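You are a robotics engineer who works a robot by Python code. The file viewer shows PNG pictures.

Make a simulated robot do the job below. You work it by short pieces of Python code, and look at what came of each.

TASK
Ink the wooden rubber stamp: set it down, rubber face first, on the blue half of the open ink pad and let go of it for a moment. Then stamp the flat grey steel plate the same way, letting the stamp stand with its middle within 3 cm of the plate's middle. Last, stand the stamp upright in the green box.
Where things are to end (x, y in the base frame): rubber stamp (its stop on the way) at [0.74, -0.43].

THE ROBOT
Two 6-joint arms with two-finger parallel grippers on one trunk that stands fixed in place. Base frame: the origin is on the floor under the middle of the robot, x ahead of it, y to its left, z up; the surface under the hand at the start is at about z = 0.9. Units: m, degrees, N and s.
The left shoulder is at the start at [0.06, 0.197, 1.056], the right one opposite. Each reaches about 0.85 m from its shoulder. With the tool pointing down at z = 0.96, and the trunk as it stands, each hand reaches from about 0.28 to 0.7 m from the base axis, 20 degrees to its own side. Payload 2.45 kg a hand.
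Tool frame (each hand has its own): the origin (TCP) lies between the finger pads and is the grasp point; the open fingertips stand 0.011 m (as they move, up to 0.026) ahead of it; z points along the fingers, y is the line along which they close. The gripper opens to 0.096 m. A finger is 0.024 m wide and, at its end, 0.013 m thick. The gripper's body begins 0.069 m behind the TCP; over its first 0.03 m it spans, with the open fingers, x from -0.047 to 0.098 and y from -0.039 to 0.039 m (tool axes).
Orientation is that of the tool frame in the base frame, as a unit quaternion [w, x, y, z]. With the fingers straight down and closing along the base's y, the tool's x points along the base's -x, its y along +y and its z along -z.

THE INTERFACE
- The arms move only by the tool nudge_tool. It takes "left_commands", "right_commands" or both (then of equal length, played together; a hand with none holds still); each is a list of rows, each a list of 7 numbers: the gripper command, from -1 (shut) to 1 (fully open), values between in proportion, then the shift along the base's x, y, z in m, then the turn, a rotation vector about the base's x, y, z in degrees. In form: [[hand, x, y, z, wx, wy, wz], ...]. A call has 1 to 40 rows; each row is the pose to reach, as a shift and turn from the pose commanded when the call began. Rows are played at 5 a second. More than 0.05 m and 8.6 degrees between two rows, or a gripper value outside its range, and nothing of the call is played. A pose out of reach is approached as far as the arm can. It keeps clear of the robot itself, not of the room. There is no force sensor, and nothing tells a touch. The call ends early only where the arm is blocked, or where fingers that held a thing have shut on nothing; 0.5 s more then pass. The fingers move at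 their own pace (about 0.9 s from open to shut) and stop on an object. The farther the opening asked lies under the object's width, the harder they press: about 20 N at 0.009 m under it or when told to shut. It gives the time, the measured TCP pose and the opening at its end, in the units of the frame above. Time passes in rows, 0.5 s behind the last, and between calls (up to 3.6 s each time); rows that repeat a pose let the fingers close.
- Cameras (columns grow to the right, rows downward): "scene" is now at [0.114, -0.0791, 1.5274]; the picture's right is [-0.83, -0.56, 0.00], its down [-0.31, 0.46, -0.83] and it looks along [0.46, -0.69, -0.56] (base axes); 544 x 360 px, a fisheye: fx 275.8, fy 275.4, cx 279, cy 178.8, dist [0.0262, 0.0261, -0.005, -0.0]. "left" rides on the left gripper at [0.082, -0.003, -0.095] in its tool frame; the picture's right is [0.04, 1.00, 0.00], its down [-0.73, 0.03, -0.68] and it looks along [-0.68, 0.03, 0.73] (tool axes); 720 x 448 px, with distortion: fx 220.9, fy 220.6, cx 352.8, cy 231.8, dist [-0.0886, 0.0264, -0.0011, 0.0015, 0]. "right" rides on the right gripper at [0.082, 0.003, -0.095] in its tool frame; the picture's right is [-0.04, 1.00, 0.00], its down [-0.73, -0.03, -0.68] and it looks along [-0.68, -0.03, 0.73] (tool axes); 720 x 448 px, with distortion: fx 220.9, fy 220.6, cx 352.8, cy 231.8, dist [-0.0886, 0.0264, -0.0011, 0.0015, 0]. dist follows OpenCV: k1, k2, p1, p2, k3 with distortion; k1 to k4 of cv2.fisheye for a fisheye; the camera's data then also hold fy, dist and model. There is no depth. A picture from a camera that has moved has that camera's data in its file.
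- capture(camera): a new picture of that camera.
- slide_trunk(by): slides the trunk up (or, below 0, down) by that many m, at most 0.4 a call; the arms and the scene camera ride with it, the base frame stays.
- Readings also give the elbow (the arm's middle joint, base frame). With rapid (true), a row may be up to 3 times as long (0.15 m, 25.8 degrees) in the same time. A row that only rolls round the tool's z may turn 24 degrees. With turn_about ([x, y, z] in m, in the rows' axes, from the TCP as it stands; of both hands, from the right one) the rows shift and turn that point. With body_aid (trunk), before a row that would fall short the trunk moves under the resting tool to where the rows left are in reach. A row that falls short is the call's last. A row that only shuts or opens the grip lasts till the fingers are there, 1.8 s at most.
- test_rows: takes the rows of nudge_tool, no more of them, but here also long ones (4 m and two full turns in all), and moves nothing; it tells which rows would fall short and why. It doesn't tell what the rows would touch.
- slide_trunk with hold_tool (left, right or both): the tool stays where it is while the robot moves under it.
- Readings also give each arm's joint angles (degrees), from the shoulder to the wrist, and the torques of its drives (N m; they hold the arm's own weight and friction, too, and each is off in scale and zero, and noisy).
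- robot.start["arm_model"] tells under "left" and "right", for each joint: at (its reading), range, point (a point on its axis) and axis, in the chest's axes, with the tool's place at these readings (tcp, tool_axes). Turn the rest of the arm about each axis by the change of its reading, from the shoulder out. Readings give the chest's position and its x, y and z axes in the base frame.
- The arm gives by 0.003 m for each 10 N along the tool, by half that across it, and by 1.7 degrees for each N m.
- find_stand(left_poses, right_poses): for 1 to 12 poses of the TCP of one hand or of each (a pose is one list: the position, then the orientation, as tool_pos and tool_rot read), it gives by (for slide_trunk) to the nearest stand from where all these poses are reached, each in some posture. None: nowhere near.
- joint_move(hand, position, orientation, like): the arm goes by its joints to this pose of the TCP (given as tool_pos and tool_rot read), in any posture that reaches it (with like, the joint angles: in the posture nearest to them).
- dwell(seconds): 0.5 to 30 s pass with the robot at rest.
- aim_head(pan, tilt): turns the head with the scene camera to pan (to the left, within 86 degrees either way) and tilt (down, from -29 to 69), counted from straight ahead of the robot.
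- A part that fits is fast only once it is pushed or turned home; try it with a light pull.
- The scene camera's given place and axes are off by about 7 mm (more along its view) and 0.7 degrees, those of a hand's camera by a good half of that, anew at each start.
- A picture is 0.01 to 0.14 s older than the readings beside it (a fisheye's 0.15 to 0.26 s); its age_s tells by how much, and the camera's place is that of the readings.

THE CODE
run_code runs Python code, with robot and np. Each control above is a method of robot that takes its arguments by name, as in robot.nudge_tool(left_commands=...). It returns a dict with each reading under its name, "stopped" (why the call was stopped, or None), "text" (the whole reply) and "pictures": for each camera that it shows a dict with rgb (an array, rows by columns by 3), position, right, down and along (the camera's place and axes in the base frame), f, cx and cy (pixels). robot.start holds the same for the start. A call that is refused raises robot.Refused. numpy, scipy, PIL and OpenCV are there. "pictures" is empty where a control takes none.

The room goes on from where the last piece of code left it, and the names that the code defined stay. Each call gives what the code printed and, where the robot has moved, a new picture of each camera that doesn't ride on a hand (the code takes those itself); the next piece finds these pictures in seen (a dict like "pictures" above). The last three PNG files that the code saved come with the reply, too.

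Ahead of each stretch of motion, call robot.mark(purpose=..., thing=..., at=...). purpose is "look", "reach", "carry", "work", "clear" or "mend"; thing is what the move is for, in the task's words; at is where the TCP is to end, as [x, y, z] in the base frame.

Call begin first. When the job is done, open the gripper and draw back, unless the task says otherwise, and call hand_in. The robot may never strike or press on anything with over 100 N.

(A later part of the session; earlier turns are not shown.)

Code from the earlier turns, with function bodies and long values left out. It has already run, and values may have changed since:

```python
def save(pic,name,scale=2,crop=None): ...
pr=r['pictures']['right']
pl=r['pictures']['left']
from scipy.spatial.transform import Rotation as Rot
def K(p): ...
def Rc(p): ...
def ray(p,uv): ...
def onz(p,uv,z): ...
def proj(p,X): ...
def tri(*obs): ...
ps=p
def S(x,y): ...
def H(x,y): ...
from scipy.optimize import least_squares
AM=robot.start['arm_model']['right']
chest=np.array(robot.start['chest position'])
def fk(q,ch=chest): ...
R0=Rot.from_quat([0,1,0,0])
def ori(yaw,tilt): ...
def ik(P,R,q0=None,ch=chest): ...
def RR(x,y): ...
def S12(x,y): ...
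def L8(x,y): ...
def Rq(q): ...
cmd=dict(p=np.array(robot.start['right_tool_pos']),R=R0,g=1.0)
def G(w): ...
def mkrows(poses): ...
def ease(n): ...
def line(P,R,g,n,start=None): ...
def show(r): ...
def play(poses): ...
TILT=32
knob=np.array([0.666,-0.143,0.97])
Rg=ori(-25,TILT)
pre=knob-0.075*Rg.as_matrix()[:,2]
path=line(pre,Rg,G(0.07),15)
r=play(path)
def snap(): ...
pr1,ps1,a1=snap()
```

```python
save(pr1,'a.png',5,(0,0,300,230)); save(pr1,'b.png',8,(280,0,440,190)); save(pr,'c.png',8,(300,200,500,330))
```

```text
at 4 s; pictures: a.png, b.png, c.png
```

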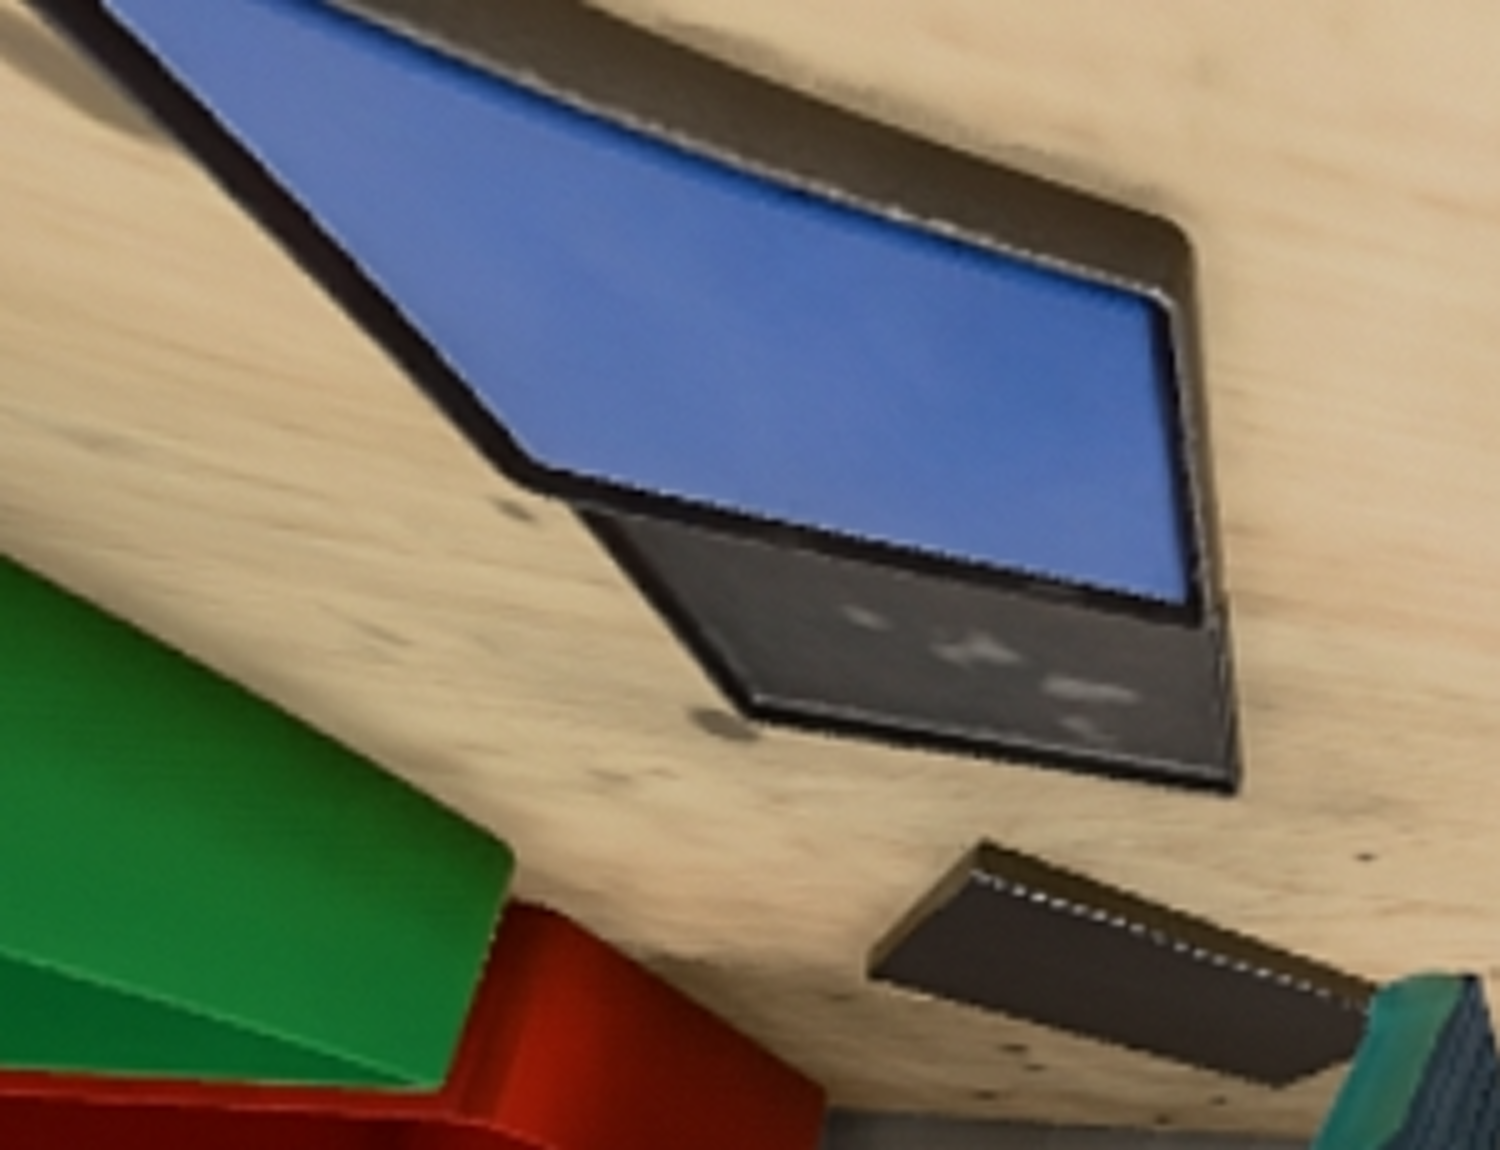

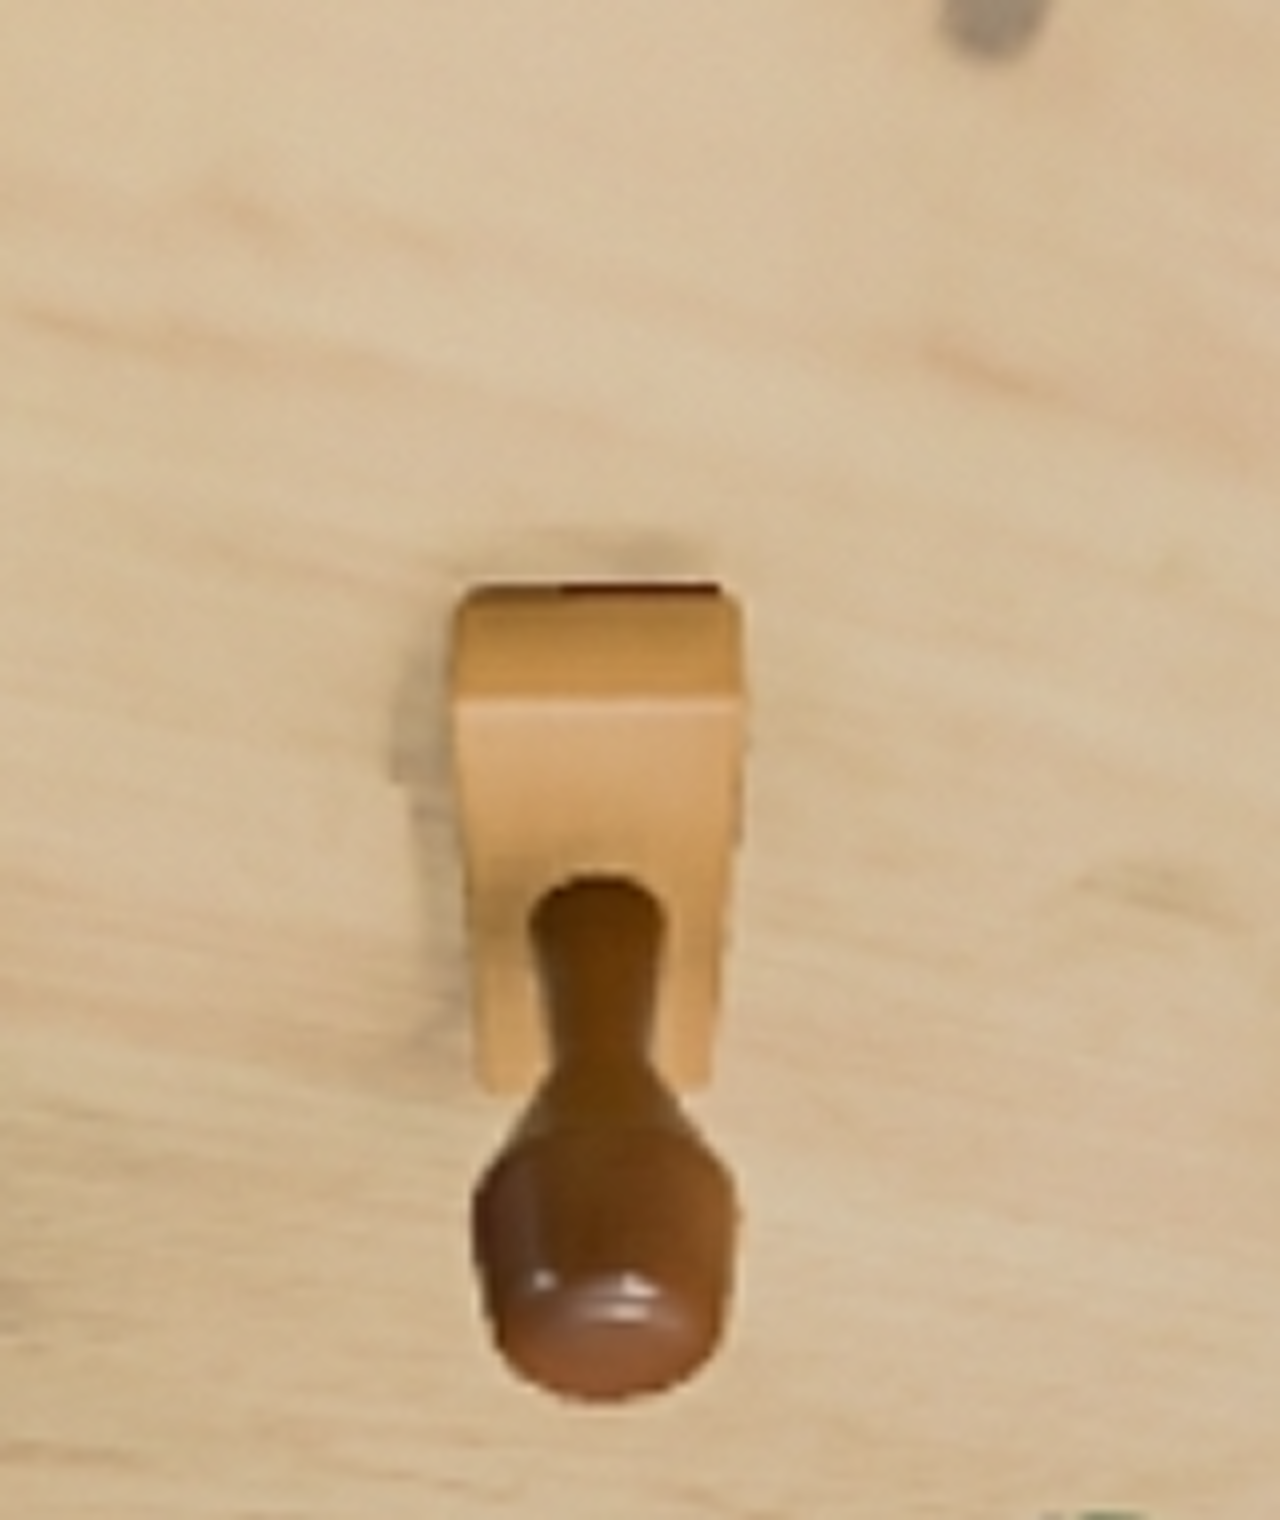

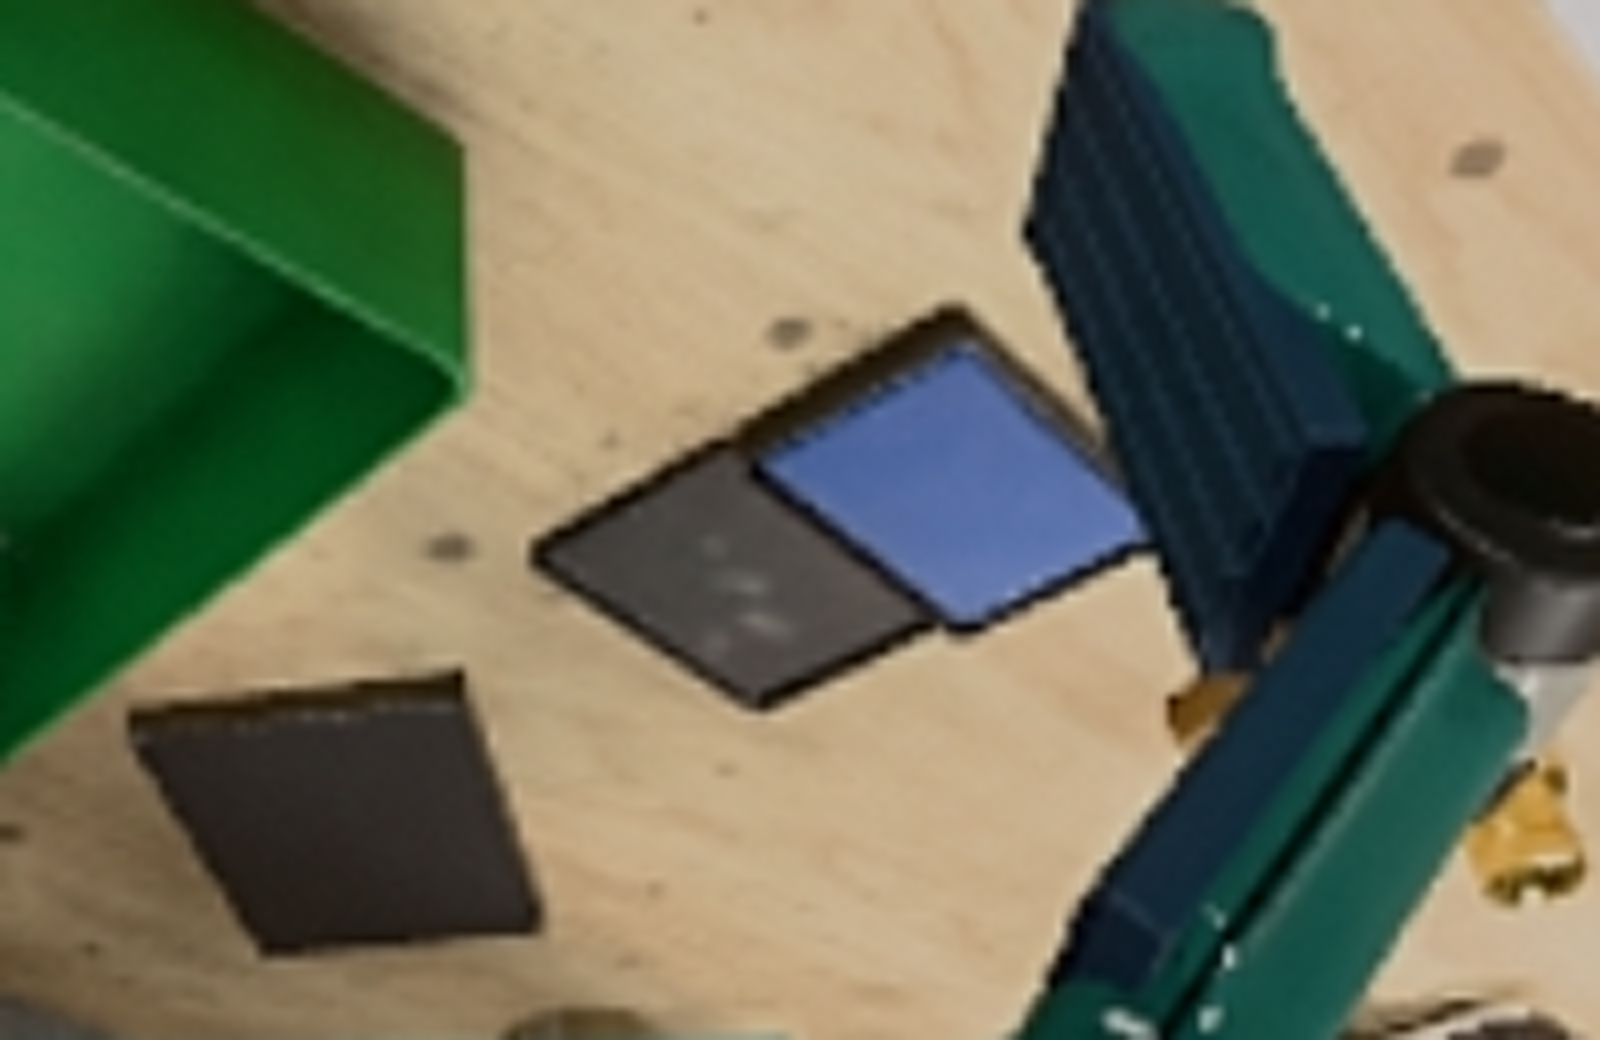

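```python
def Z(s,x0,y0): return lambda x,y:((x+.5)/s-.5+x0,(y+.5)/s-.5+y0)
A=Z(5,0,0);B=Z(8,280,0);C=Z(8,300,200)
pics=dict(s=(ps,'s'),l=(pl,'l'),r0=(pr,'r'),r1=(pr1,'r'))
for n,uv in dict(D=(492,814),F=(285,782),G=(557,879),J=(647,741),I=(770,158)).items():
    X=onz(ps,S(*uv),0.9)+[-0.009,0.007,0]
    print(n,X,'l',proj(pl,X)*2,'r0',proj(pr,X)*2,'r1',proj(pr1,X)*2)
obs={
 'kA':dict(s=S12(1276,472),r0=C(790,331)),
 'ka':dict(s=S12(1288,268),r0=C(612,438),r1=A(513,510)),
 'kB':dict(s=S12(1290,75),r0=C(449,547),r1=A(725,724)),
 'kC':dict(s=S12(732,48),r0=C(725,768),r1=A(1366,856)),
 'kD':dict(s=S(492,814),r0=C(1478,159),l=L8(765,80)),
 'kG':dict(s=S(557,879),l=H(197,281)),
 'kE':dict(s=S(947,843),r0=H(852,305)),
 'kH':dict(s=S(1220,636),r0=H(599,253)),
 'b1':dict(s=S12(778,352),r0=C(960,626),r1=A(1186,604)),
 'b2':dict(s=S12(1183,345),r0=C(763,464),r1=A(535,460)),
 'b3':dict(s=S12(1160,578),r0=C(960,350)),
 'b4':dict(s=S12(730,580),r1=A(1148,305)),
 'p3':dict(s=S(645,402),r0=C(463,700),r1=A(975,876)),
 'p2':dict(s=S(742,299),r0=C(133,741),r1=A(868,976)),
 'p1':dict(s=S(573,231),r0=C(265,955),r1=A(1282,1088)),
 'p4':dict(s=S(469,320),r0=C(543,934)),
 'kp3':dict(r0=C(463,670),r1=A(985,840)),
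 'g1':dict(s=S(876,502),r0=C(468,392)),
 'g2':dict(s=S(838,265),r0=RR(290,733),r1=A(440,1088)),
 't1':dict(s=S12(278,622),l=L8(640,275),r1=B(748,700)),
 't2':dict(s=S12(392,598),l=L8(425,218),r1=B(453,703)),
 't3':dict(s=S12(366,400),r1=B(480,1095)),
 't4':dict(l=L8(718,478),r1=B(712,1090)),
}
def corr(p,e):
    q=dict(p);R=Rc(p);q['position']=np.array(p['position'])+R@e[:3]
    R=R@Rot.from_rotvec(e[3:]).as_matrix();q['right'],q['down'],q['along']=R.T;return q
def BA(verbose=True):
    global E,PT,ZZ
    names=list(obs);X0=[tri(*[(pics[k][0],uv) for k,uv in obs[n].items()])[0] for n in names]
    grp=[g for g in 'kbpgtf' if any(n[0]==g for n in names)]
    def un(x): return dict(s=x[:6],l=x[6:12],r=x[12:18]),dict(zip(grp,x[18:18+len(grp)])),x[18+len(grp):].reshape(-1,3)
    def f(x):
        e,z,X=un(x);res=[]
        pc={k:corr(p,e[c]) for k,(p,c) in pics.items()}
        for n,P in zip(names,X):
            for k,uv in obs[n].items(): res+=list((proj(pc[k],P)[0]-uv)/0.6)
            if n[0] in z: res.append((P[2]-z[n[0]])/0.0002)
        res+=list(e['s']/np.array([.005,.005,.009,.009,.009,.009]))
        for c in 'lr': res+=list(e[c]/np.array([.0025,.0025,.004,.005,.005,.005]))
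        return np.array(res)
    s=least_squares(f,np.r_[np.zeros(18),[0.91]*len(grp),np.ravel(X0)],loss='soft_l1',x_scale=0.001)
    E,ZZ,X=un(s.x);PT=dict(zip(names,X))
    sd=np.sqrt(np.diag(np.linalg.inv(s.jac.T@s.jac)))
    print(E,ZZ,'sd',sd[12:18+len(grp)])
    if verbose:
        for n in names: print(n,PT[n],{k:(proj(corr(pics[k][0],E[pics[k][1]]),PT[n])[0]-uv).round(1).tolist() for k,uv in obs[n].items()})
BA()
```

```text
D [ 0.5166 -0.1446  0.9   ] l [[-130.1838  151.9386]] r0 [[947.9778 481.3602]] r1 [[ 104.5382 -870.1744]]
F [ 0.6179 -0.0763  0.9   ] l [[205.2915 343.8748]] r0 [[975.4422 539.6691]] r1 [[814.9968   3.1644]]
G [ 0.4639 -0.143   0.9   ] l [[-485.5111  -84.8421]] r0 [[967.8475 441.8273]] r1 [[-118717.2492 -215398.7305]]
J [ 0.4857 -0.2277  0.9   ] l [[-846.3446 -100.2121]] r0 [[874.6499 461.5504]] r1 [[ -842.2806 -1036.3256]]
I [ 0.7865 -0.632   0.9   ] l [[-528.5564  476.7915]] r0 [[551.2332 619.3235]] r1 [[390.6974 437.8358]]
{'s': array([ 0.0001, -0.0001, -0.0075, -0.0095,  0.0007,  0.0022]), 'l': array([-0.0006, -0.0002, -0.0052,  0.0016, -0.0016, -0.0014]), 'r': array([ 0.0003, -0.0006,  0.001 , -0.0059,  0.0018,  0.0146])} {'k': np.float64(0.8978328038774124), 'b': np.float64(0.9131378748859962), 'p': np.float64(0.9087226798268149), 'g': np.float64(0.9702147341414331), 't': np.float64(0.933599875979623)} sd [0.0022 0.0021 0.0028 0.0042 0.0035 0.0055 0.0034 0.0031 0.0039 0.0038
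 0.0045]
kA [ 0.5182 -0.2995  0.8978] {'s': [0.1, 0.3], 'r0': [-0.1, 0.2]}
ka [ 0.5561 -0.3446  0.8979] {'s': [0.8, 0.4], 'r0': [-0.4, 0.1], 'r1': [0.2, -0.3]}
kB [ 0.6015 -0.3887  0.8978] {'s': [0.4, 0.3], 'r0': [0.3, 0.2], 'r1': [-0.1, 0.3]}
kC [ 0.7293 -0.3021  0.8979] {'s': [0.6, 0.1], 'r0': [-0.3, 0.1], 'r1': [0.3, -0.3]}
kD [ 0.6049 -0.0883  0.8978] {'s': [-33.5, -5.5], 'r0': [0.1, 43.5], 'l': [-0.1, -5.0]}
kG [ 0.5661 -0.053   0.8978] {'s': [-48.5, -0.6], 'l': [-0.1, -0.3]}
kE [ 0.3322 -0.275   0.8978] {'s': [-0.0, -0.0], 'r0': [-0.0, -0.0]}
kH [ 0.2859 -0.4534  0.8978] {'s': [0.1, -0.1], 'r0': [0.0, 0.0]}
b1 [ 0.6261 -0.2424  0.9132] {'s': [0.6, 0.3], 'r0': [-0.2, -0.6], 'r1': [0.2, 0.1]}
b2 [ 0.5518 -0.3053  0.9131] {'s': [-0.2, 0.3], 'r0': [0.2, 0.2], 'r1': [-0.1, 0.2]}
b3 [ 0.511  -0.2598  0.9131] {'s': [0.2, -0.7], 'r0': [0.4, -0.1]}
b4 [ 0.5853 -0.1958  0.9132] {'s': [1.0, -0.3], 'r1': [0.2, -0.1]}
p3 [ 0.6629 -0.3889  0.9088] {'s': [-0.2, -0.2], 'r0': [-0.4, -0.1], 'r1': [0.1, -0.6]}
p2 [ 0.6804 -0.4932  0.9087] {'s': [-0.4, -0.0], 'r0': [0.1, -0.1], 'r1': [-0.2, 0.4]}
p1 [ 0.8378 -0.4693  0.9087] {'s': [-0.6, -0.0], 'r0': [0.0, 0.4], 'r1': [-0.4, -0.1]}
p4 [ 0.8229 -0.3634  0.9087] {'s': [-0.0, -0.2], 'r0': [0.1, -0.2]}
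kp3 [ 0.6634 -0.388   0.8978] {'r0': [-0.2, -0.0], 'r1': [0.1, -0.2]}
g1 [ 0.4555 -0.3813  0.9702] {'s': [-0.5, -0.1], 'r0': [-0.1, -0.4]}
g2 [ 0.5951 -0.5111  0.9702] {'s': [0.3, -0.1], 'r0': [0.2, -0.2], 'r1': [0.0, 0.3]}
t1 [ 0.6409 -0.1087  0.9336] {'s': [0.1, 0.9], 'l': [-0.4, 1.9], 'r1': [0.1, -0.0]}
t2 [ 0.6277 -0.1325  0.9337] {'s': [-0.0, 0.1], 'l': [0.9, 0.7], 'r1': [-0.9, -0.3]}
t3 [ 0.6759 -0.1571  0.9336] {'s': [-0.2, 1.3], 'r1': [-0.1, 0.2]}
t4 [ 0.6888 -0.1326  0.9336] {'l': [-0.1, -0.2], 'r1': [0.2, 0.2]}
at 4 s; pictures: none, as the robot has not moved
```

```python
del obs['kD']
obs['kG']=dict(s=S(557,879),r0=C(1478,159))
obs['kF']=dict(s=S(285,782),l=L8(765,80),r1=B(995,8))
obs['kI']=dict(s=S(770,158),r0=RR(188,793),r1=A(987,1095))
BA()
def cp(k): return corr(pics[k][0],E[pics[k][1]])
c=np.mean([PT[f't{i}'] for i in (1,2,3,4)],0);print('centre',c)
def hz(p,uv,xy):
    d=ray(p,uv);o=p['position'];t=((np.array(xy)[:2]-o[:2])@d[:2])/(d[:2]@d[:2]);return o+t*d
for n,uv in dict(neckbase=(598,925),neck=(600,1060),wide=(606,1215),upper=(608,1320),top=(604,1403)).items(): print(n,hz(cp('r1'),B(*uv),c))
print('bottom',hz(cp('r1'),B(600,583),(PT['t1']+PT['t2'])/2))
print('w',np.linalg.norm(hz(cp('r1'),B(472,1215),c)-hz(cp('r1'),B(741,1215),c)))
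print('knob',tri((cp('s'),S12(250,392)),(cp('r1'),B(606,1265)),(cp('l'),L8(320,490))))
```

```text
{'s': array([ 0.0035,  0.002 , -0.0055, -0.0007, -0.0017, -0.0076]), 'l': array([ 0.0001,  0.0004,  0.0011, -0.0003,  0.001 ,  0.0003]), 'r': array([-0.0008,  0.0007, -0.0024, -0.0064, -0.0037, -0.0002])} {'k': np.float64(0.9036379552577514), 'b': np.float64(0.9167602167043214), 'p': np.float64(0.9153914401863362), 'g': np.float64(0.9780275519592736), 't': np.float64(0.9217260725502114)} sd [0.0023 0.0021 0.0026 0.0033 0.0032 0.003  0.0028 0.0028 0.0029 0.0028
 0.0031]
kA [ 0.5126 -0.3034  0.9036] {'s': [0.2, 0.3], 'r0': [-0.0, 0.3]}
ka [ 0.5514 -0.3471  0.9037] {'s': [0.5, 0.5], 'r0': [-0.1, 0.2], 'r1': [0.1, -0.1]}
kB [ 0.5968 -0.3914  0.9036] {'s': [0.3, 0.3], 'r0': [0.2, 0.2], 'r1': [-0.1, 0.3]}
kC [ 0.7229 -0.3033  0.9036] {'s': [0.1, 0.1], 'r0': [0.1, 0.5], 'r1': [-0.1, 0.0]}
kG [ 0.4615 -0.1461  0.9036] {'s': [0.1, 0.2], 'r0': [-0.0, 0.2]}
kE [ 0.3284 -0.2807  0.9036] {'s': [0.0, -0.1], 'r0': [0.0, -0.0]}
kH [ 0.2845 -0.458   0.9036] {'s': [-0.1, 0.1], 'r0': [-0.0, 0.0]}
b1 [ 0.6217 -0.245   0.9168] {'s': [-0.1, 0.3], 'r0': [-0.1, -0.3], 'r1': [0.0, 0.2]}
b2 [ 0.5475 -0.3092  0.9168] {'s': [-0.2, 0.3], 'r0': [-0.2, -0.0], 'r1': [-0.0, 0.0]}
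b3 [ 0.5063 -0.2639  0.9168] {'s': [0.0, -0.5], 'r0': [0.2, -0.2]}
b4 [ 0.5808 -0.1979  0.9168] {'s': [-0.1, -0.1], 'r1': [-0.0, -0.0]}
p3 [ 0.6576 -0.3902  0.9154] {'s': [-0.5, -0.3], 'r0': [-0.2, 0.1], 'r1': [-0.1, -0.3]}
p2 [ 0.6755 -0.4946  0.9154] {'s': [-0.4, 0.0], 'r0': [-0.1, -0.4], 'r1': [-0.0, 0.1]}
p1 [ 0.8312 -0.4694  0.9154] {'s': [-0.6, -0.1], 'r0': [0.0, 0.2], 'r1': [-0.3, -0.0]}
p4 [ 0.8142 -0.3643  0.9154] {'s': [0.0, -0.3], 'r0': [0.1, -0.2]}
kp3 [ 0.6585 -0.3901  0.9037] {'r0': [-0.2, 0.0], 'r1': [0.1, -0.2]}
g1 [ 0.4496 -0.3837  0.978 ] {'s': [-0.2, -0.2], 'r0': [0.0, -0.2]}
g2 [ 0.5904 -0.5113  0.978 ] {'s': [0.3, -0.2], 'r0': [0.2, -0.1], 'r1': [0.0, 0.1]}
t1 [ 0.648  -0.1144  0.9217] {'s': [-0.1, 0.4], 'l': [-0.3, 0.4], 'r1': [0.0, -0.0]}
t2 [ 0.6347 -0.1402  0.9217] {'s': [0.2, -0.6], 'l': [-0.0, -0.8], 'r1': [0.2, 0.1]}
t3 [ 0.6866 -0.1674  0.9217] {'s': [0.3, -0.4], 'r1': [0.1, -0.1]}
t4 [ 0.7002 -0.141   0.9217] {'l': [0.3, -0.2], 'r1': [-0.2, 0.0]}
kF [ 0.6138 -0.0789  0.9036] {'s': [-0.0, 0.1], 'l': [0.1, 0.4], 'r1': [-0.1, -0.1]}
kI [ 0.7851 -0.6304  0.9036] {'s': [0.0, -0.0], 'r0': [0.0, 0.2], 'r1': [-0.1, -0.1]}
centre [ 0.6674 -0.1408  0.9217]
neckbase [ 0.6673 -0.1408  0.9221]
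neck [ 0.6673 -0.141   0.9409]
wide [ 0.6673 -0.1408  0.9611]
upper [ 0.6673 -0.1409  0.974 ]
top [ 0.667  -0.1415  0.9837]
bottom [ 0.6414 -0.1272  0.9055]
w 0.028572371773869593
knob (array([ 0.6674, -0.1412,  0.9665]), [0.0004, 0.0006, 0.0002])
at 4 s; pictures: none, as the robot has not moved
```

```python
cmd['p']=np.array(r['right_tool_pos'])   # keep my book in measured terms
knob=np.array([0.6674,-0.1410,0.9665])
robot.mark(purpose='reach',thing='wooden rubber stamp',at=knob.tolist())
path=line(knob,Rg,G(0.06),6)+[(knob,Rg,G(0.06)),(knob,Rg,-1.0)]
r=play(path)
pr2,ps2,a2=snap()
save(pr2,'a.png',2); save(pr2,'b.png',5,(250,40,460,290))
```

```text
stopped None t 6.6
right_tool_pos [0.6672, -0.1419, 0.9654]
right_tool_rot [0.268, 0.208, 0.939, -0.057]
right_gripper_width 0.0279
right_joint angles [-14.8, 46.9, 0.0, 80.4, -58.5, 45.1, 75.0]
right_joint torques [-7.36, -18.34, -0.43, -5.56, -0.58, -0.15, 0.05]
chest position [0.0011, -0.0, 1.0547]
err [-0.0002 -0.0009 -0.0011] [0.3141 0.0718 0.0929]
at 7 s; pictures: scene, a.png, b.png
```

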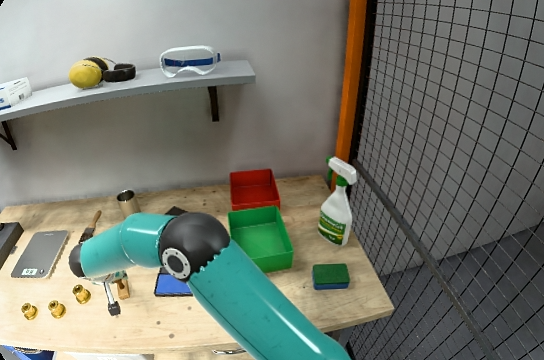

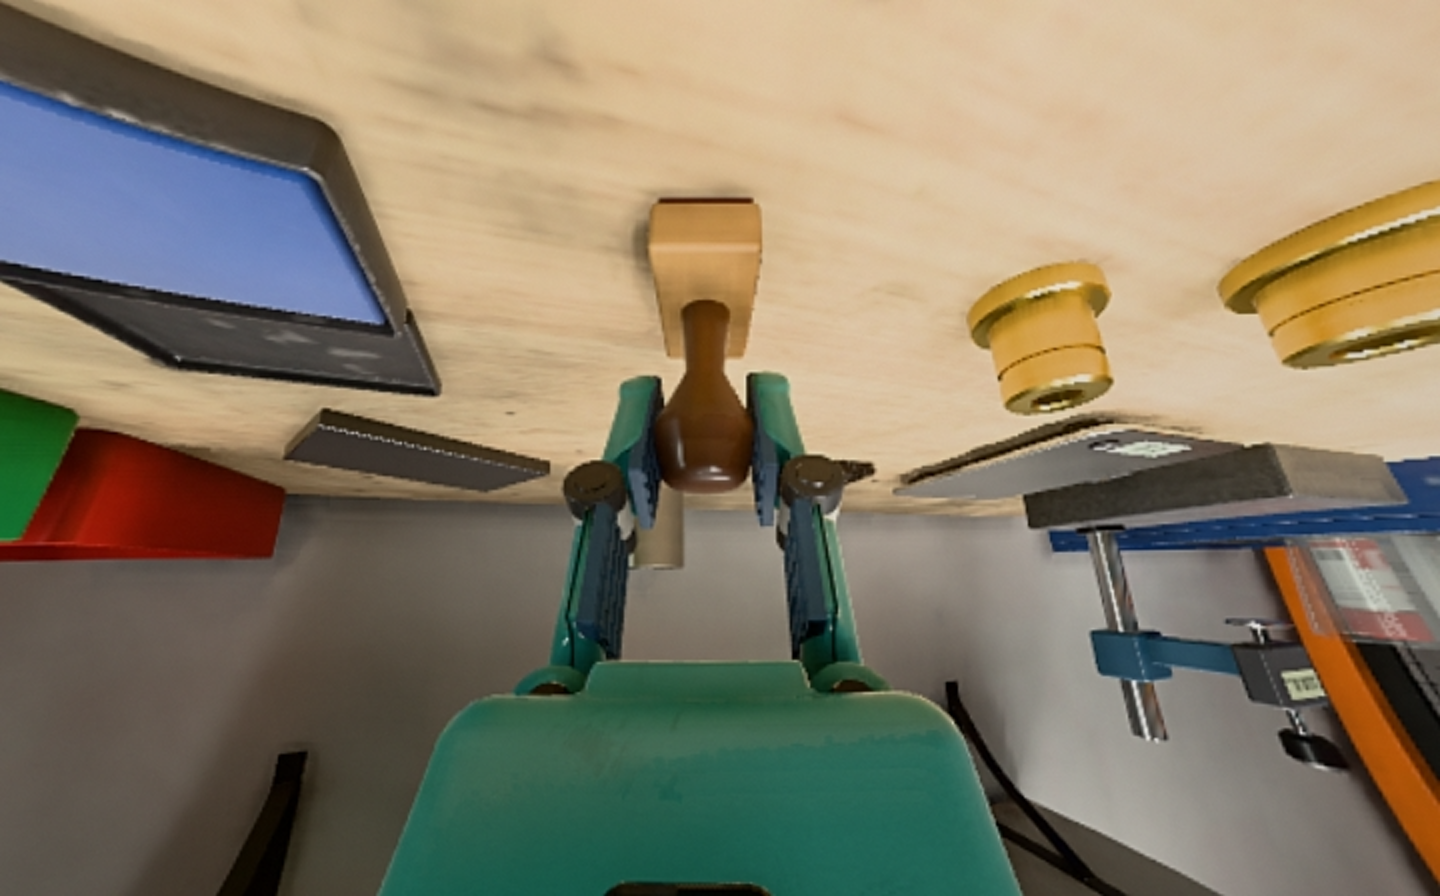

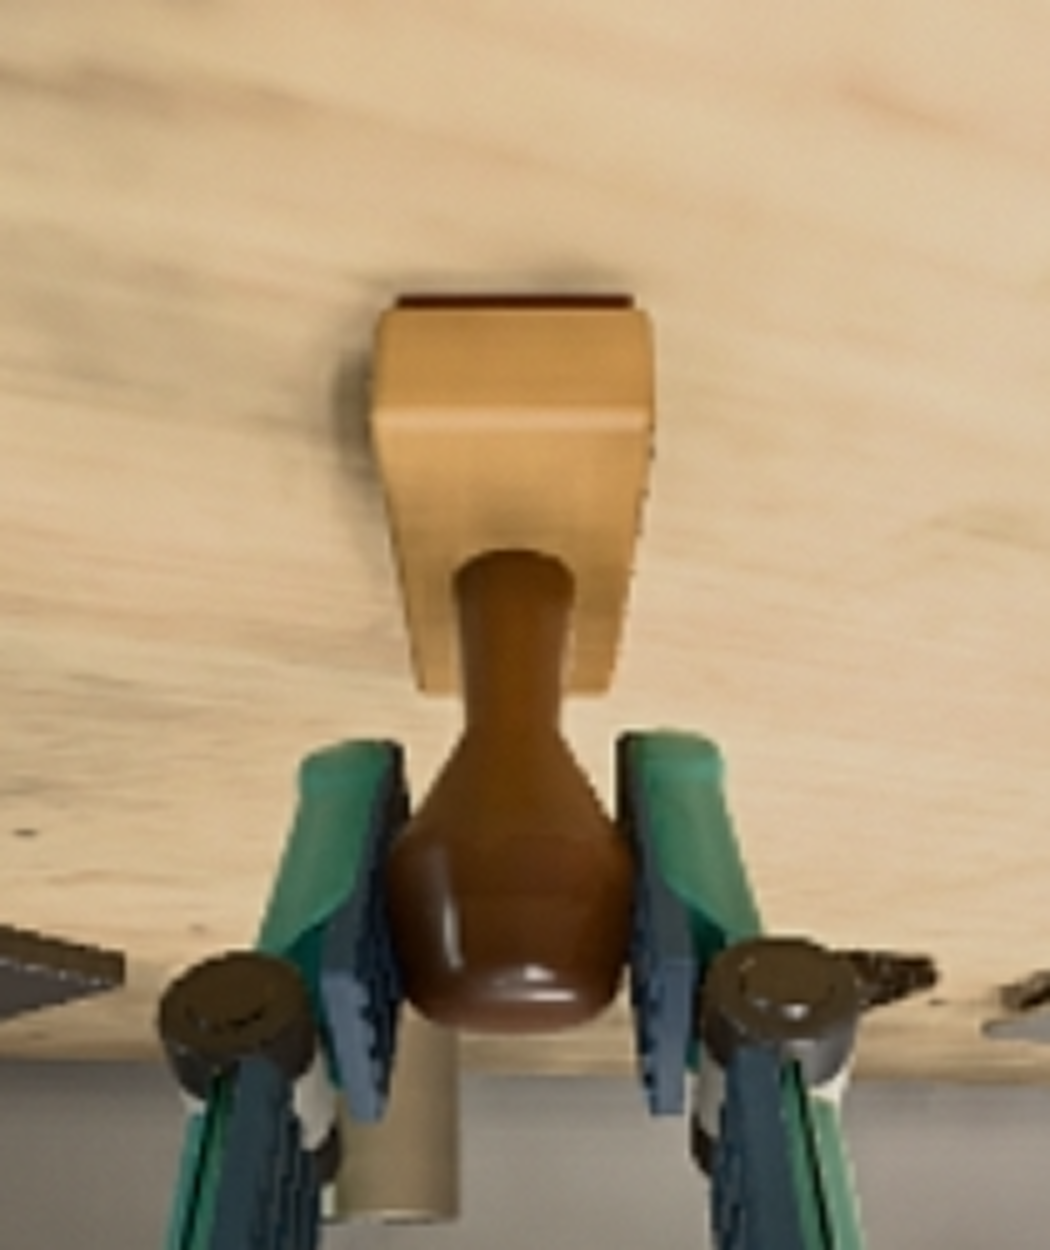

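```python
def sm(x): x=np.clip(x,0,1); return x*x*(3-2*x)
def arc(P,yaw0,yaw1,ztop,n,t0=0.12,t1=0.92,up=0.3,dn=0.7,tilt=TILT,start=None):
    p0=np.array(cmd['p'] if start is None else start);P=np.array(P);out=[]
    for t in np.arange(1,n+1)/n:
        s=sm((t-t0)/(t1-t0));q=p0+s*(P-p0)
        q[2]=p0[2]+(ztop-p0[2])*sm(t/up)+(P[2]-ztop)*sm((t-dn)/(1-dn))
        out.append((q,ori(yaw0+s*(yaw1-yaw0),tilt),-1.0))
    return out
padc=np.mean([PT[f'b{i}'] for i in (1,2,3,4)],0)
onpad=np.array([padc[0],padc[1],0.9654+0.0131])
path=arc(onpad+[0,0,0.012],-25,30,1.012,14)
print(np.array(mkrows(path)).round(3)); print(robot.test_rows(right_commands=mkrows(path))['text'])
robot.mark(purpose='carry',thing='wooden rubber stamp to the blue half of the ink pad',at=onpad.tolist())
r=play(path)
pr3,ps3,a3=snap()
save(pr3,'a.png',2); save(pr3,'b.png',5,(220,20,500,290))
```

```text
[[-1.     0.     0.     0.007  0.     0.     0.   ]
 [-1.    -0.    -0.     0.021 -0.     0.     0.132]
 [-1.    -0.004 -0.004  0.036 -0.     0.     2.112]
 [-1.    -0.011 -0.013  0.045  0.    -0.     6.102]
 [-1.    -0.022 -0.024  0.045 -0.     0.    11.633]
 [-1.    -0.034 -0.037  0.045 -0.     0.    18.236]
 [-1.    -0.048 -0.052  0.045  0.     0.    25.439]
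 [-1.    -0.062 -0.067  0.045  0.     0.    32.774]
 [-1.    -0.075 -0.082  0.045  0.    -0.    39.771]
 [-1.    -0.086 -0.094  0.045  0.     0.    45.96 ]
 [-1.    -0.096 -0.105  0.041  0.     0.    50.871]
 [-1.    -0.102 -0.111  0.034  0.    -0.    54.035]
 [-1.    -0.103 -0.113  0.027  0.     0.    55.   ]
 [-1.    -0.103 -0.113  0.024  0.     0.    55.   ]]
every row is in reach
stopped None t 9.7
right_tool_pos [0.564, -0.2541, 0.9886]
right_tool_rot [0.266, -0.249, 0.929, 0.07]
right_gripper_width 0.0279
right_joint angles [9.5, 21.8, 0.0, 105.0, 4.3, 25.9, -47.9]
right_joint torques [-5.47, -13.82, -0.05, -5.39, 0.2, -0.51, 0.03]
chest position [0.001, -0.0, 1.0547]
err [-0.0001 -0.0001 -0.0019] [-0.1599  0.0012 -0.0309]
at 10 s; pictures: scene, a.png, b.png
```

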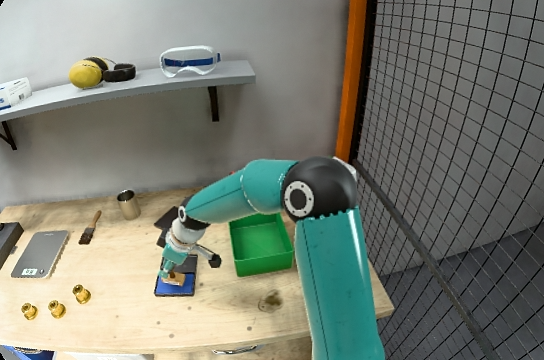

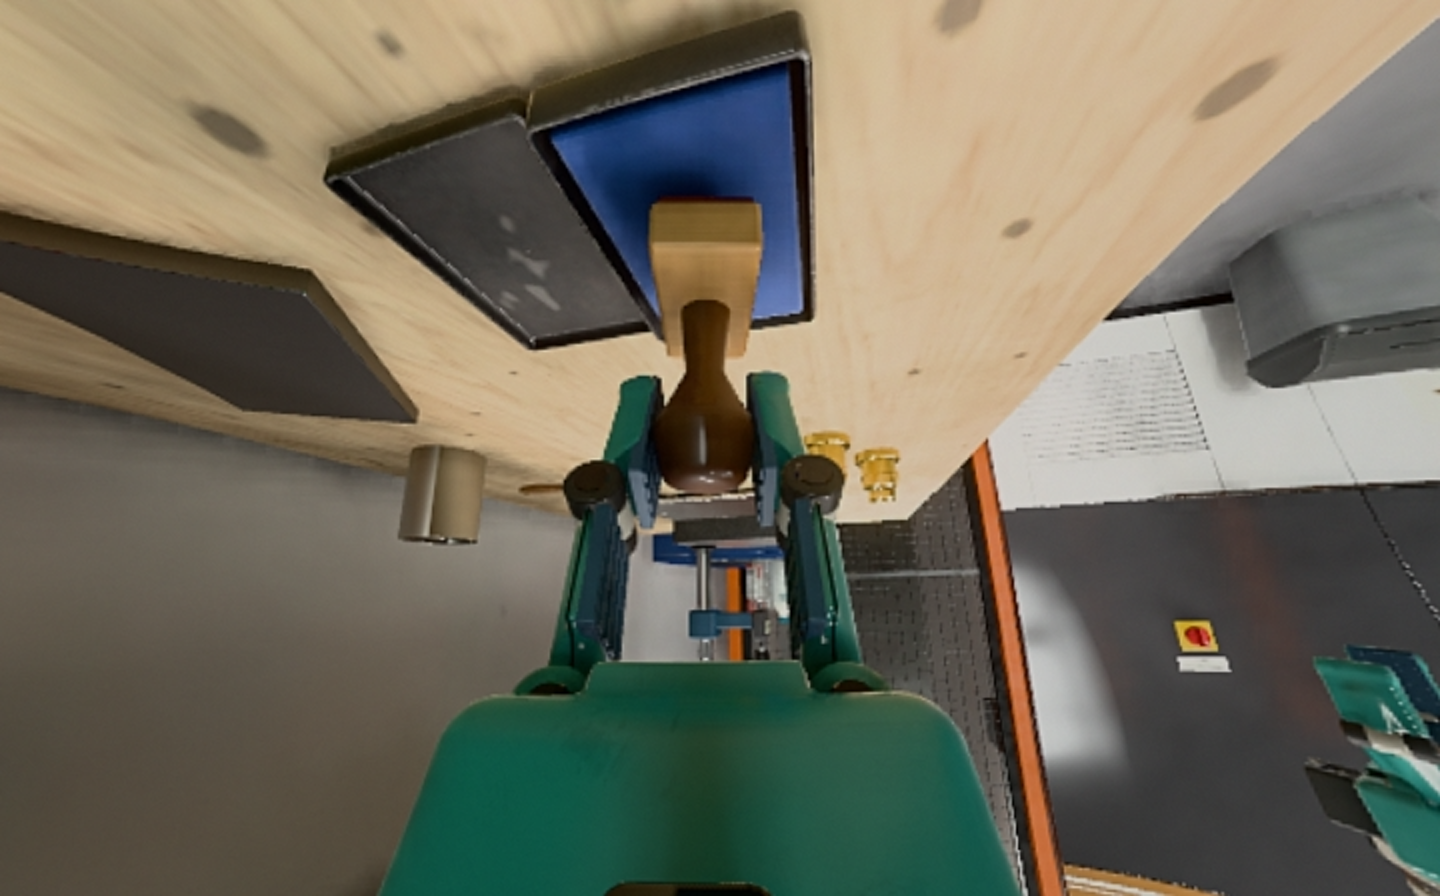

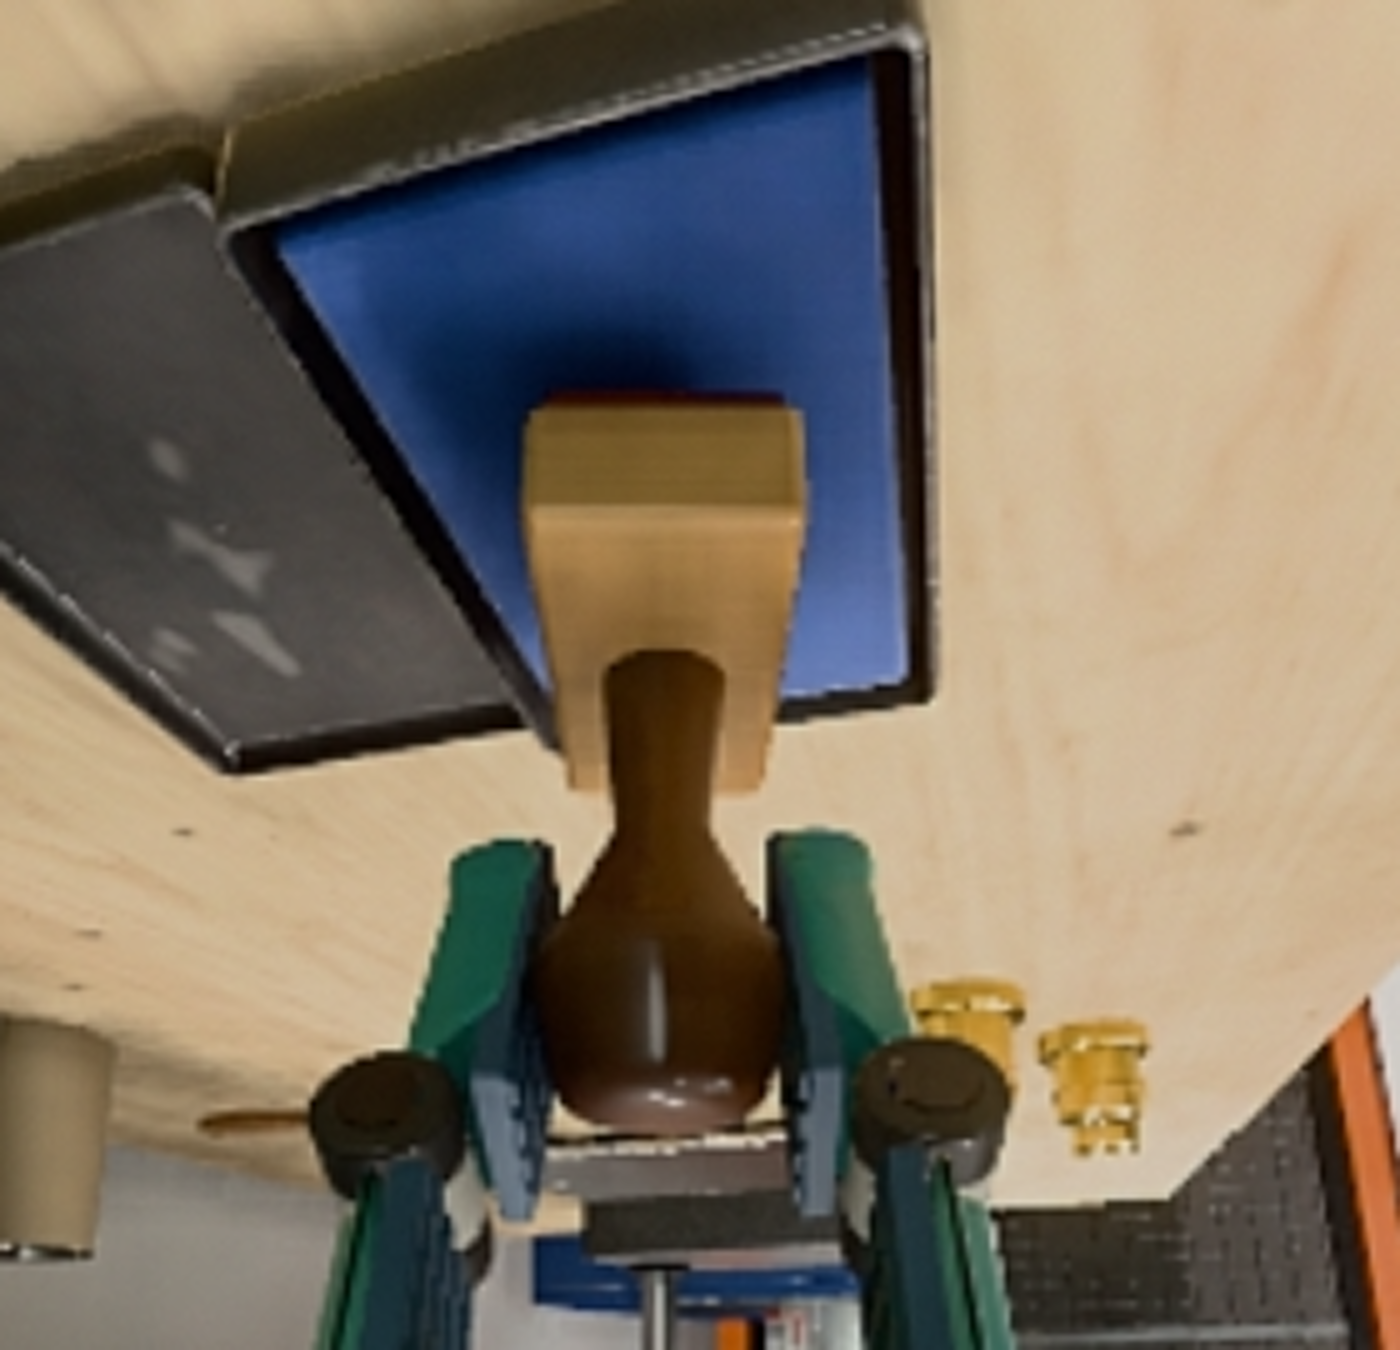

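```python
pics['r2']=(pr2,'r');pics['r3']=(pr3,'r')
D=Z(5,220,20)
obs['b4']['r3']=D(908,680); obs['b2']['r3']=D(272,238); obs['b3']['r3']=D(868,52)
obs['kB']['r3']=H(229,131); obs['ka']['r3']=H(389,43); obs['kG']['r3']=H(1237,90); obs['kF']['r3']=D(1187,829); obs['kC']['r3']=D(182,832)
obs['kD']=dict(s=S(492,814),r3=H(1017,228)); obs['kJ']=dict(s=S(647,741),r3=H(958,10))
obs['p3']['r3']=H(305,293); obs['p4']['r3']=H(416,422); obs['p1']['r3']=H(242,410); obs['kp3']['r3']=H(312,268)
obs['b1']['r2']=H(388,326); obs['b4']['r2']=H(314,177); obs['kC']['r2']=H(510,413); obs['p3']['r2']=H(320,425); obs['kp3']['r2']=H(324,408); obs['p2']['r2']=H(284,459); obs['p1']['r2']=H(486,491); obs['p4']['r2']=H(550,473)
BA()
```

```text
{'s': array([ 0.003 ,  0.0038, -0.0086, -0.0013, -0.0011, -0.0066]), 'l': array([ 0.0012, -0.0001,  0.0029, -0.0002,  0.003 ,  0.0014]), 'r': array([ 0.001 , -0.0008, -0.0028, -0.0051, -0.0034,  0.0015])} {'k': np.float64(0.9009184622627187), 'b': np.float64(0.9132155847764162), 'p': np.float64(0.911034808202606), 'g': np.float64(0.9755078963699505), 't': np.float64(0.9191732654987412)} sd [0.0009 0.0021 0.0006 0.0015 0.0021 0.0015 0.0023 0.0023 0.0023 0.0024
 0.0026]
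kA [ 0.5126 -0.3011  0.9009] {'s': [0.1, 0.3], 'r0': [-0.1, 0.3]}
ka [ 0.5515 -0.3457  0.9009] {'s': [0.6, 0.4], 'r0': [-0.4, 0.2], 'r1': [0.1, -0.2], 'r3': [0.0, 0.0]}
kB [ 0.5972 -0.3901  0.9009] {'s': [0.4, 0.1], 'r0': [0.0, 0.2], 'r1': [0.1, 0.2], 'r3': [0.1, -0.1]}
kC [ 0.7243 -0.3017  0.9009] {'s': [0.2, -0.0], 'r0': [-0.1, 0.6], 'r1': [0.4, 0.0], 'r3': [0.4, 0.0], 'r2': [-1.0, 1.4]}
kG [ 0.4608 -0.1422  0.901 ] {'s': [0.0, 0.6], 'r0': [0.4, -0.2], 'r3': [-0.2, -0.2]}
kE [ 0.3276 -0.2779  0.9009] {'s': [-0.0, -0.0], 'r0': [-0.0, -0.0]}
kH [ 0.2833 -0.4562  0.9009] {'s': [-0.0, 0.1], 'r0': [-0.0, 0.0]}
b1 [ 0.624  -0.2422  0.9132] {'s': [-0.4, 0.3], 'r0': [-0.1, -0.3], 'r1': [2.5, -0.2], 'r2': [-0.8, 0.9]}
b2 [ 0.5481 -0.3077  0.9134] {'s': [-0.1, 0.3], 'r0': [-0.7, -0.2], 'r1': [1.2, -0.4], 'r3': [-0.0, -0.5]}
b3 [ 0.5059 -0.2621  0.9132] {'s': [0.4, -0.4], 'r0': [-0.2, -0.7], 'r3': [0.1, 0.1]}
b4 [ 0.583  -0.194   0.9131] {'s': [-0.7, 0.0], 'r1': [4.5, -0.5], 'r3': [0.1, 0.0], 'r2': [-0.7, 1.3]}
p3 [ 0.6599 -0.3885  0.9111] {'s': [-0.7, -0.2], 'r0': [-0.2, -0.0], 'r1': [1.6, -1.0], 'r3': [-0.0, -0.7], 'r2': [-0.2, 1.1]}
p2 [ 0.6774 -0.4943  0.911 ] {'s': [-0.4, 0.0], 'r0': [-0.3, -0.6], 'r1': [0.9, -0.3], 'r2': [-0.4, 0.6]}
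p1 [ 0.8348 -0.4701  0.911 ] {'s': [-0.5, -0.2], 'r0': [-0.5, 0.2], 'r1': [0.1, -0.2], 'r3': [0.2, -0.6], 'r2': [-0.3, 0.9]}
p4 [ 0.8172 -0.3622  0.911 ] {'s': [-0.2, -0.0], 'r0': [0.2, -0.4], 'r3': [-0.0, 0.3], 'r2': [-0.2, 1.1]}
kp3 [ 0.6588 -0.3879  0.9008] {'r0': [0.0, -0.0], 'r1': [0.3, -0.6], 'r3': [-0.0, 0.7], 'r2': [-1.3, 1.1]}
g1 [ 0.4495 -0.3818  0.9755] {'s': [-0.2, -0.2], 'r0': [-0.0, -0.2]}
g2 [ 0.5906 -0.5101  0.9755] {'s': [0.3, -0.2], 'r0': [0.2, -0.1], 'r1': [0.0, 0.1]}
t1 [ 0.649  -0.1124  0.9192] {'s': [0.1, 0.2], 'l': [-0.2, 0.4], 'r1': [0.1, -0.0]}
t2 [ 0.6356 -0.1382  0.9192] {'s': [0.4, -0.8], 'l': [-0.1, -0.8], 'r1': [0.4, 0.1]}
t3 [ 0.6876 -0.1657  0.9192] {'s': [0.5, -0.6], 'r1': [0.2, -0.2]}
t4 [ 0.7013 -0.1391  0.9192] {'l': [0.3, -0.0], 'r1': [-0.2, -0.0]}
kF [ 0.6145 -0.0765  0.901 ] {'s': [0.3, -0.1], 'l': [0.3, 0.2], 'r1': [-0.1, -0.3], 'r3': [-0.8, -0.1]}
kI [ 0.7856 -0.6295  0.9009] {'s': [0.0, 0.0], 'r0': [0.1, 0.4], 'r1': [-0.1, 0.0]}
kD [ 0.5145 -0.1442  0.9009] {'s': [-0.1, 0.1], 'r3': [-0.0, -0.1]}
kJ [ 0.4845 -0.2277  0.9009] {'s': [-0.1, -0.0], 'r3': [-0.0, -0.0]}
at 10 s; pictures: none, as the robot has not moved
```

```python
P=cmd['p']+[0,0,-0.0115]; Rp=cmd['R']
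r=play(line(P,Rp,-1.0,3))
pr4,ps4,a4=snap()
robot.mark(purpose='clear',thing='wooden rubber stamp, let go on the ink pad',at=list(r['right_tool_pos']))
r=play([(P,Rp,G(0.06))]*5)
pr5,ps5,a5=snap()
save(pr4,'a.png',4,(220,0,500,290)); save(pr5,'b.png',4,(220,0,500,290)); save(ps5,'c.png',8,(120,220,260,320))
```

```text
stopped None t 10.5
right_tool_pos [0.564, -0.254, 0.9797]
right_tool_rot [0.267, -0.25, 0.928, 0.07]
right_gripper_width 0.0279
right_joint angles [9.9, 22.6, 0.0, 105.8, 5.1, 24.1, -49.1]
right_joint torques [-4.25, -12.62, -0.28, -4.73, 0.23, -0.44, -0.04]
chest position [0.0008, 0.0001, 1.0548]
err [-0.0001  0.      0.0007] [-0.1538 -0.1439  0.0959]
stopped None t 12.1
right_tool_pos [0.5644, -0.2548, 0.9786]
right_tool_rot [0.267, -0.25, 0.928, 0.07]
right_gripper_width 0.0596
right_joint angles [9.9, 22.8, 0.0, 105.8, 5.1, 24.0, -49.2]
right_joint torques [-5.16, -13.99, -0.19, -5.12, 0.26, -0.43, 0.0]
chest position [0.0009, -0.0, 1.0547]
err [ 0.0003 -0.0008 -0.0004] [-0.1538 -0.1439  0.0959]
at 12 s; pictures: scene, a.png, b.png, c.png
```

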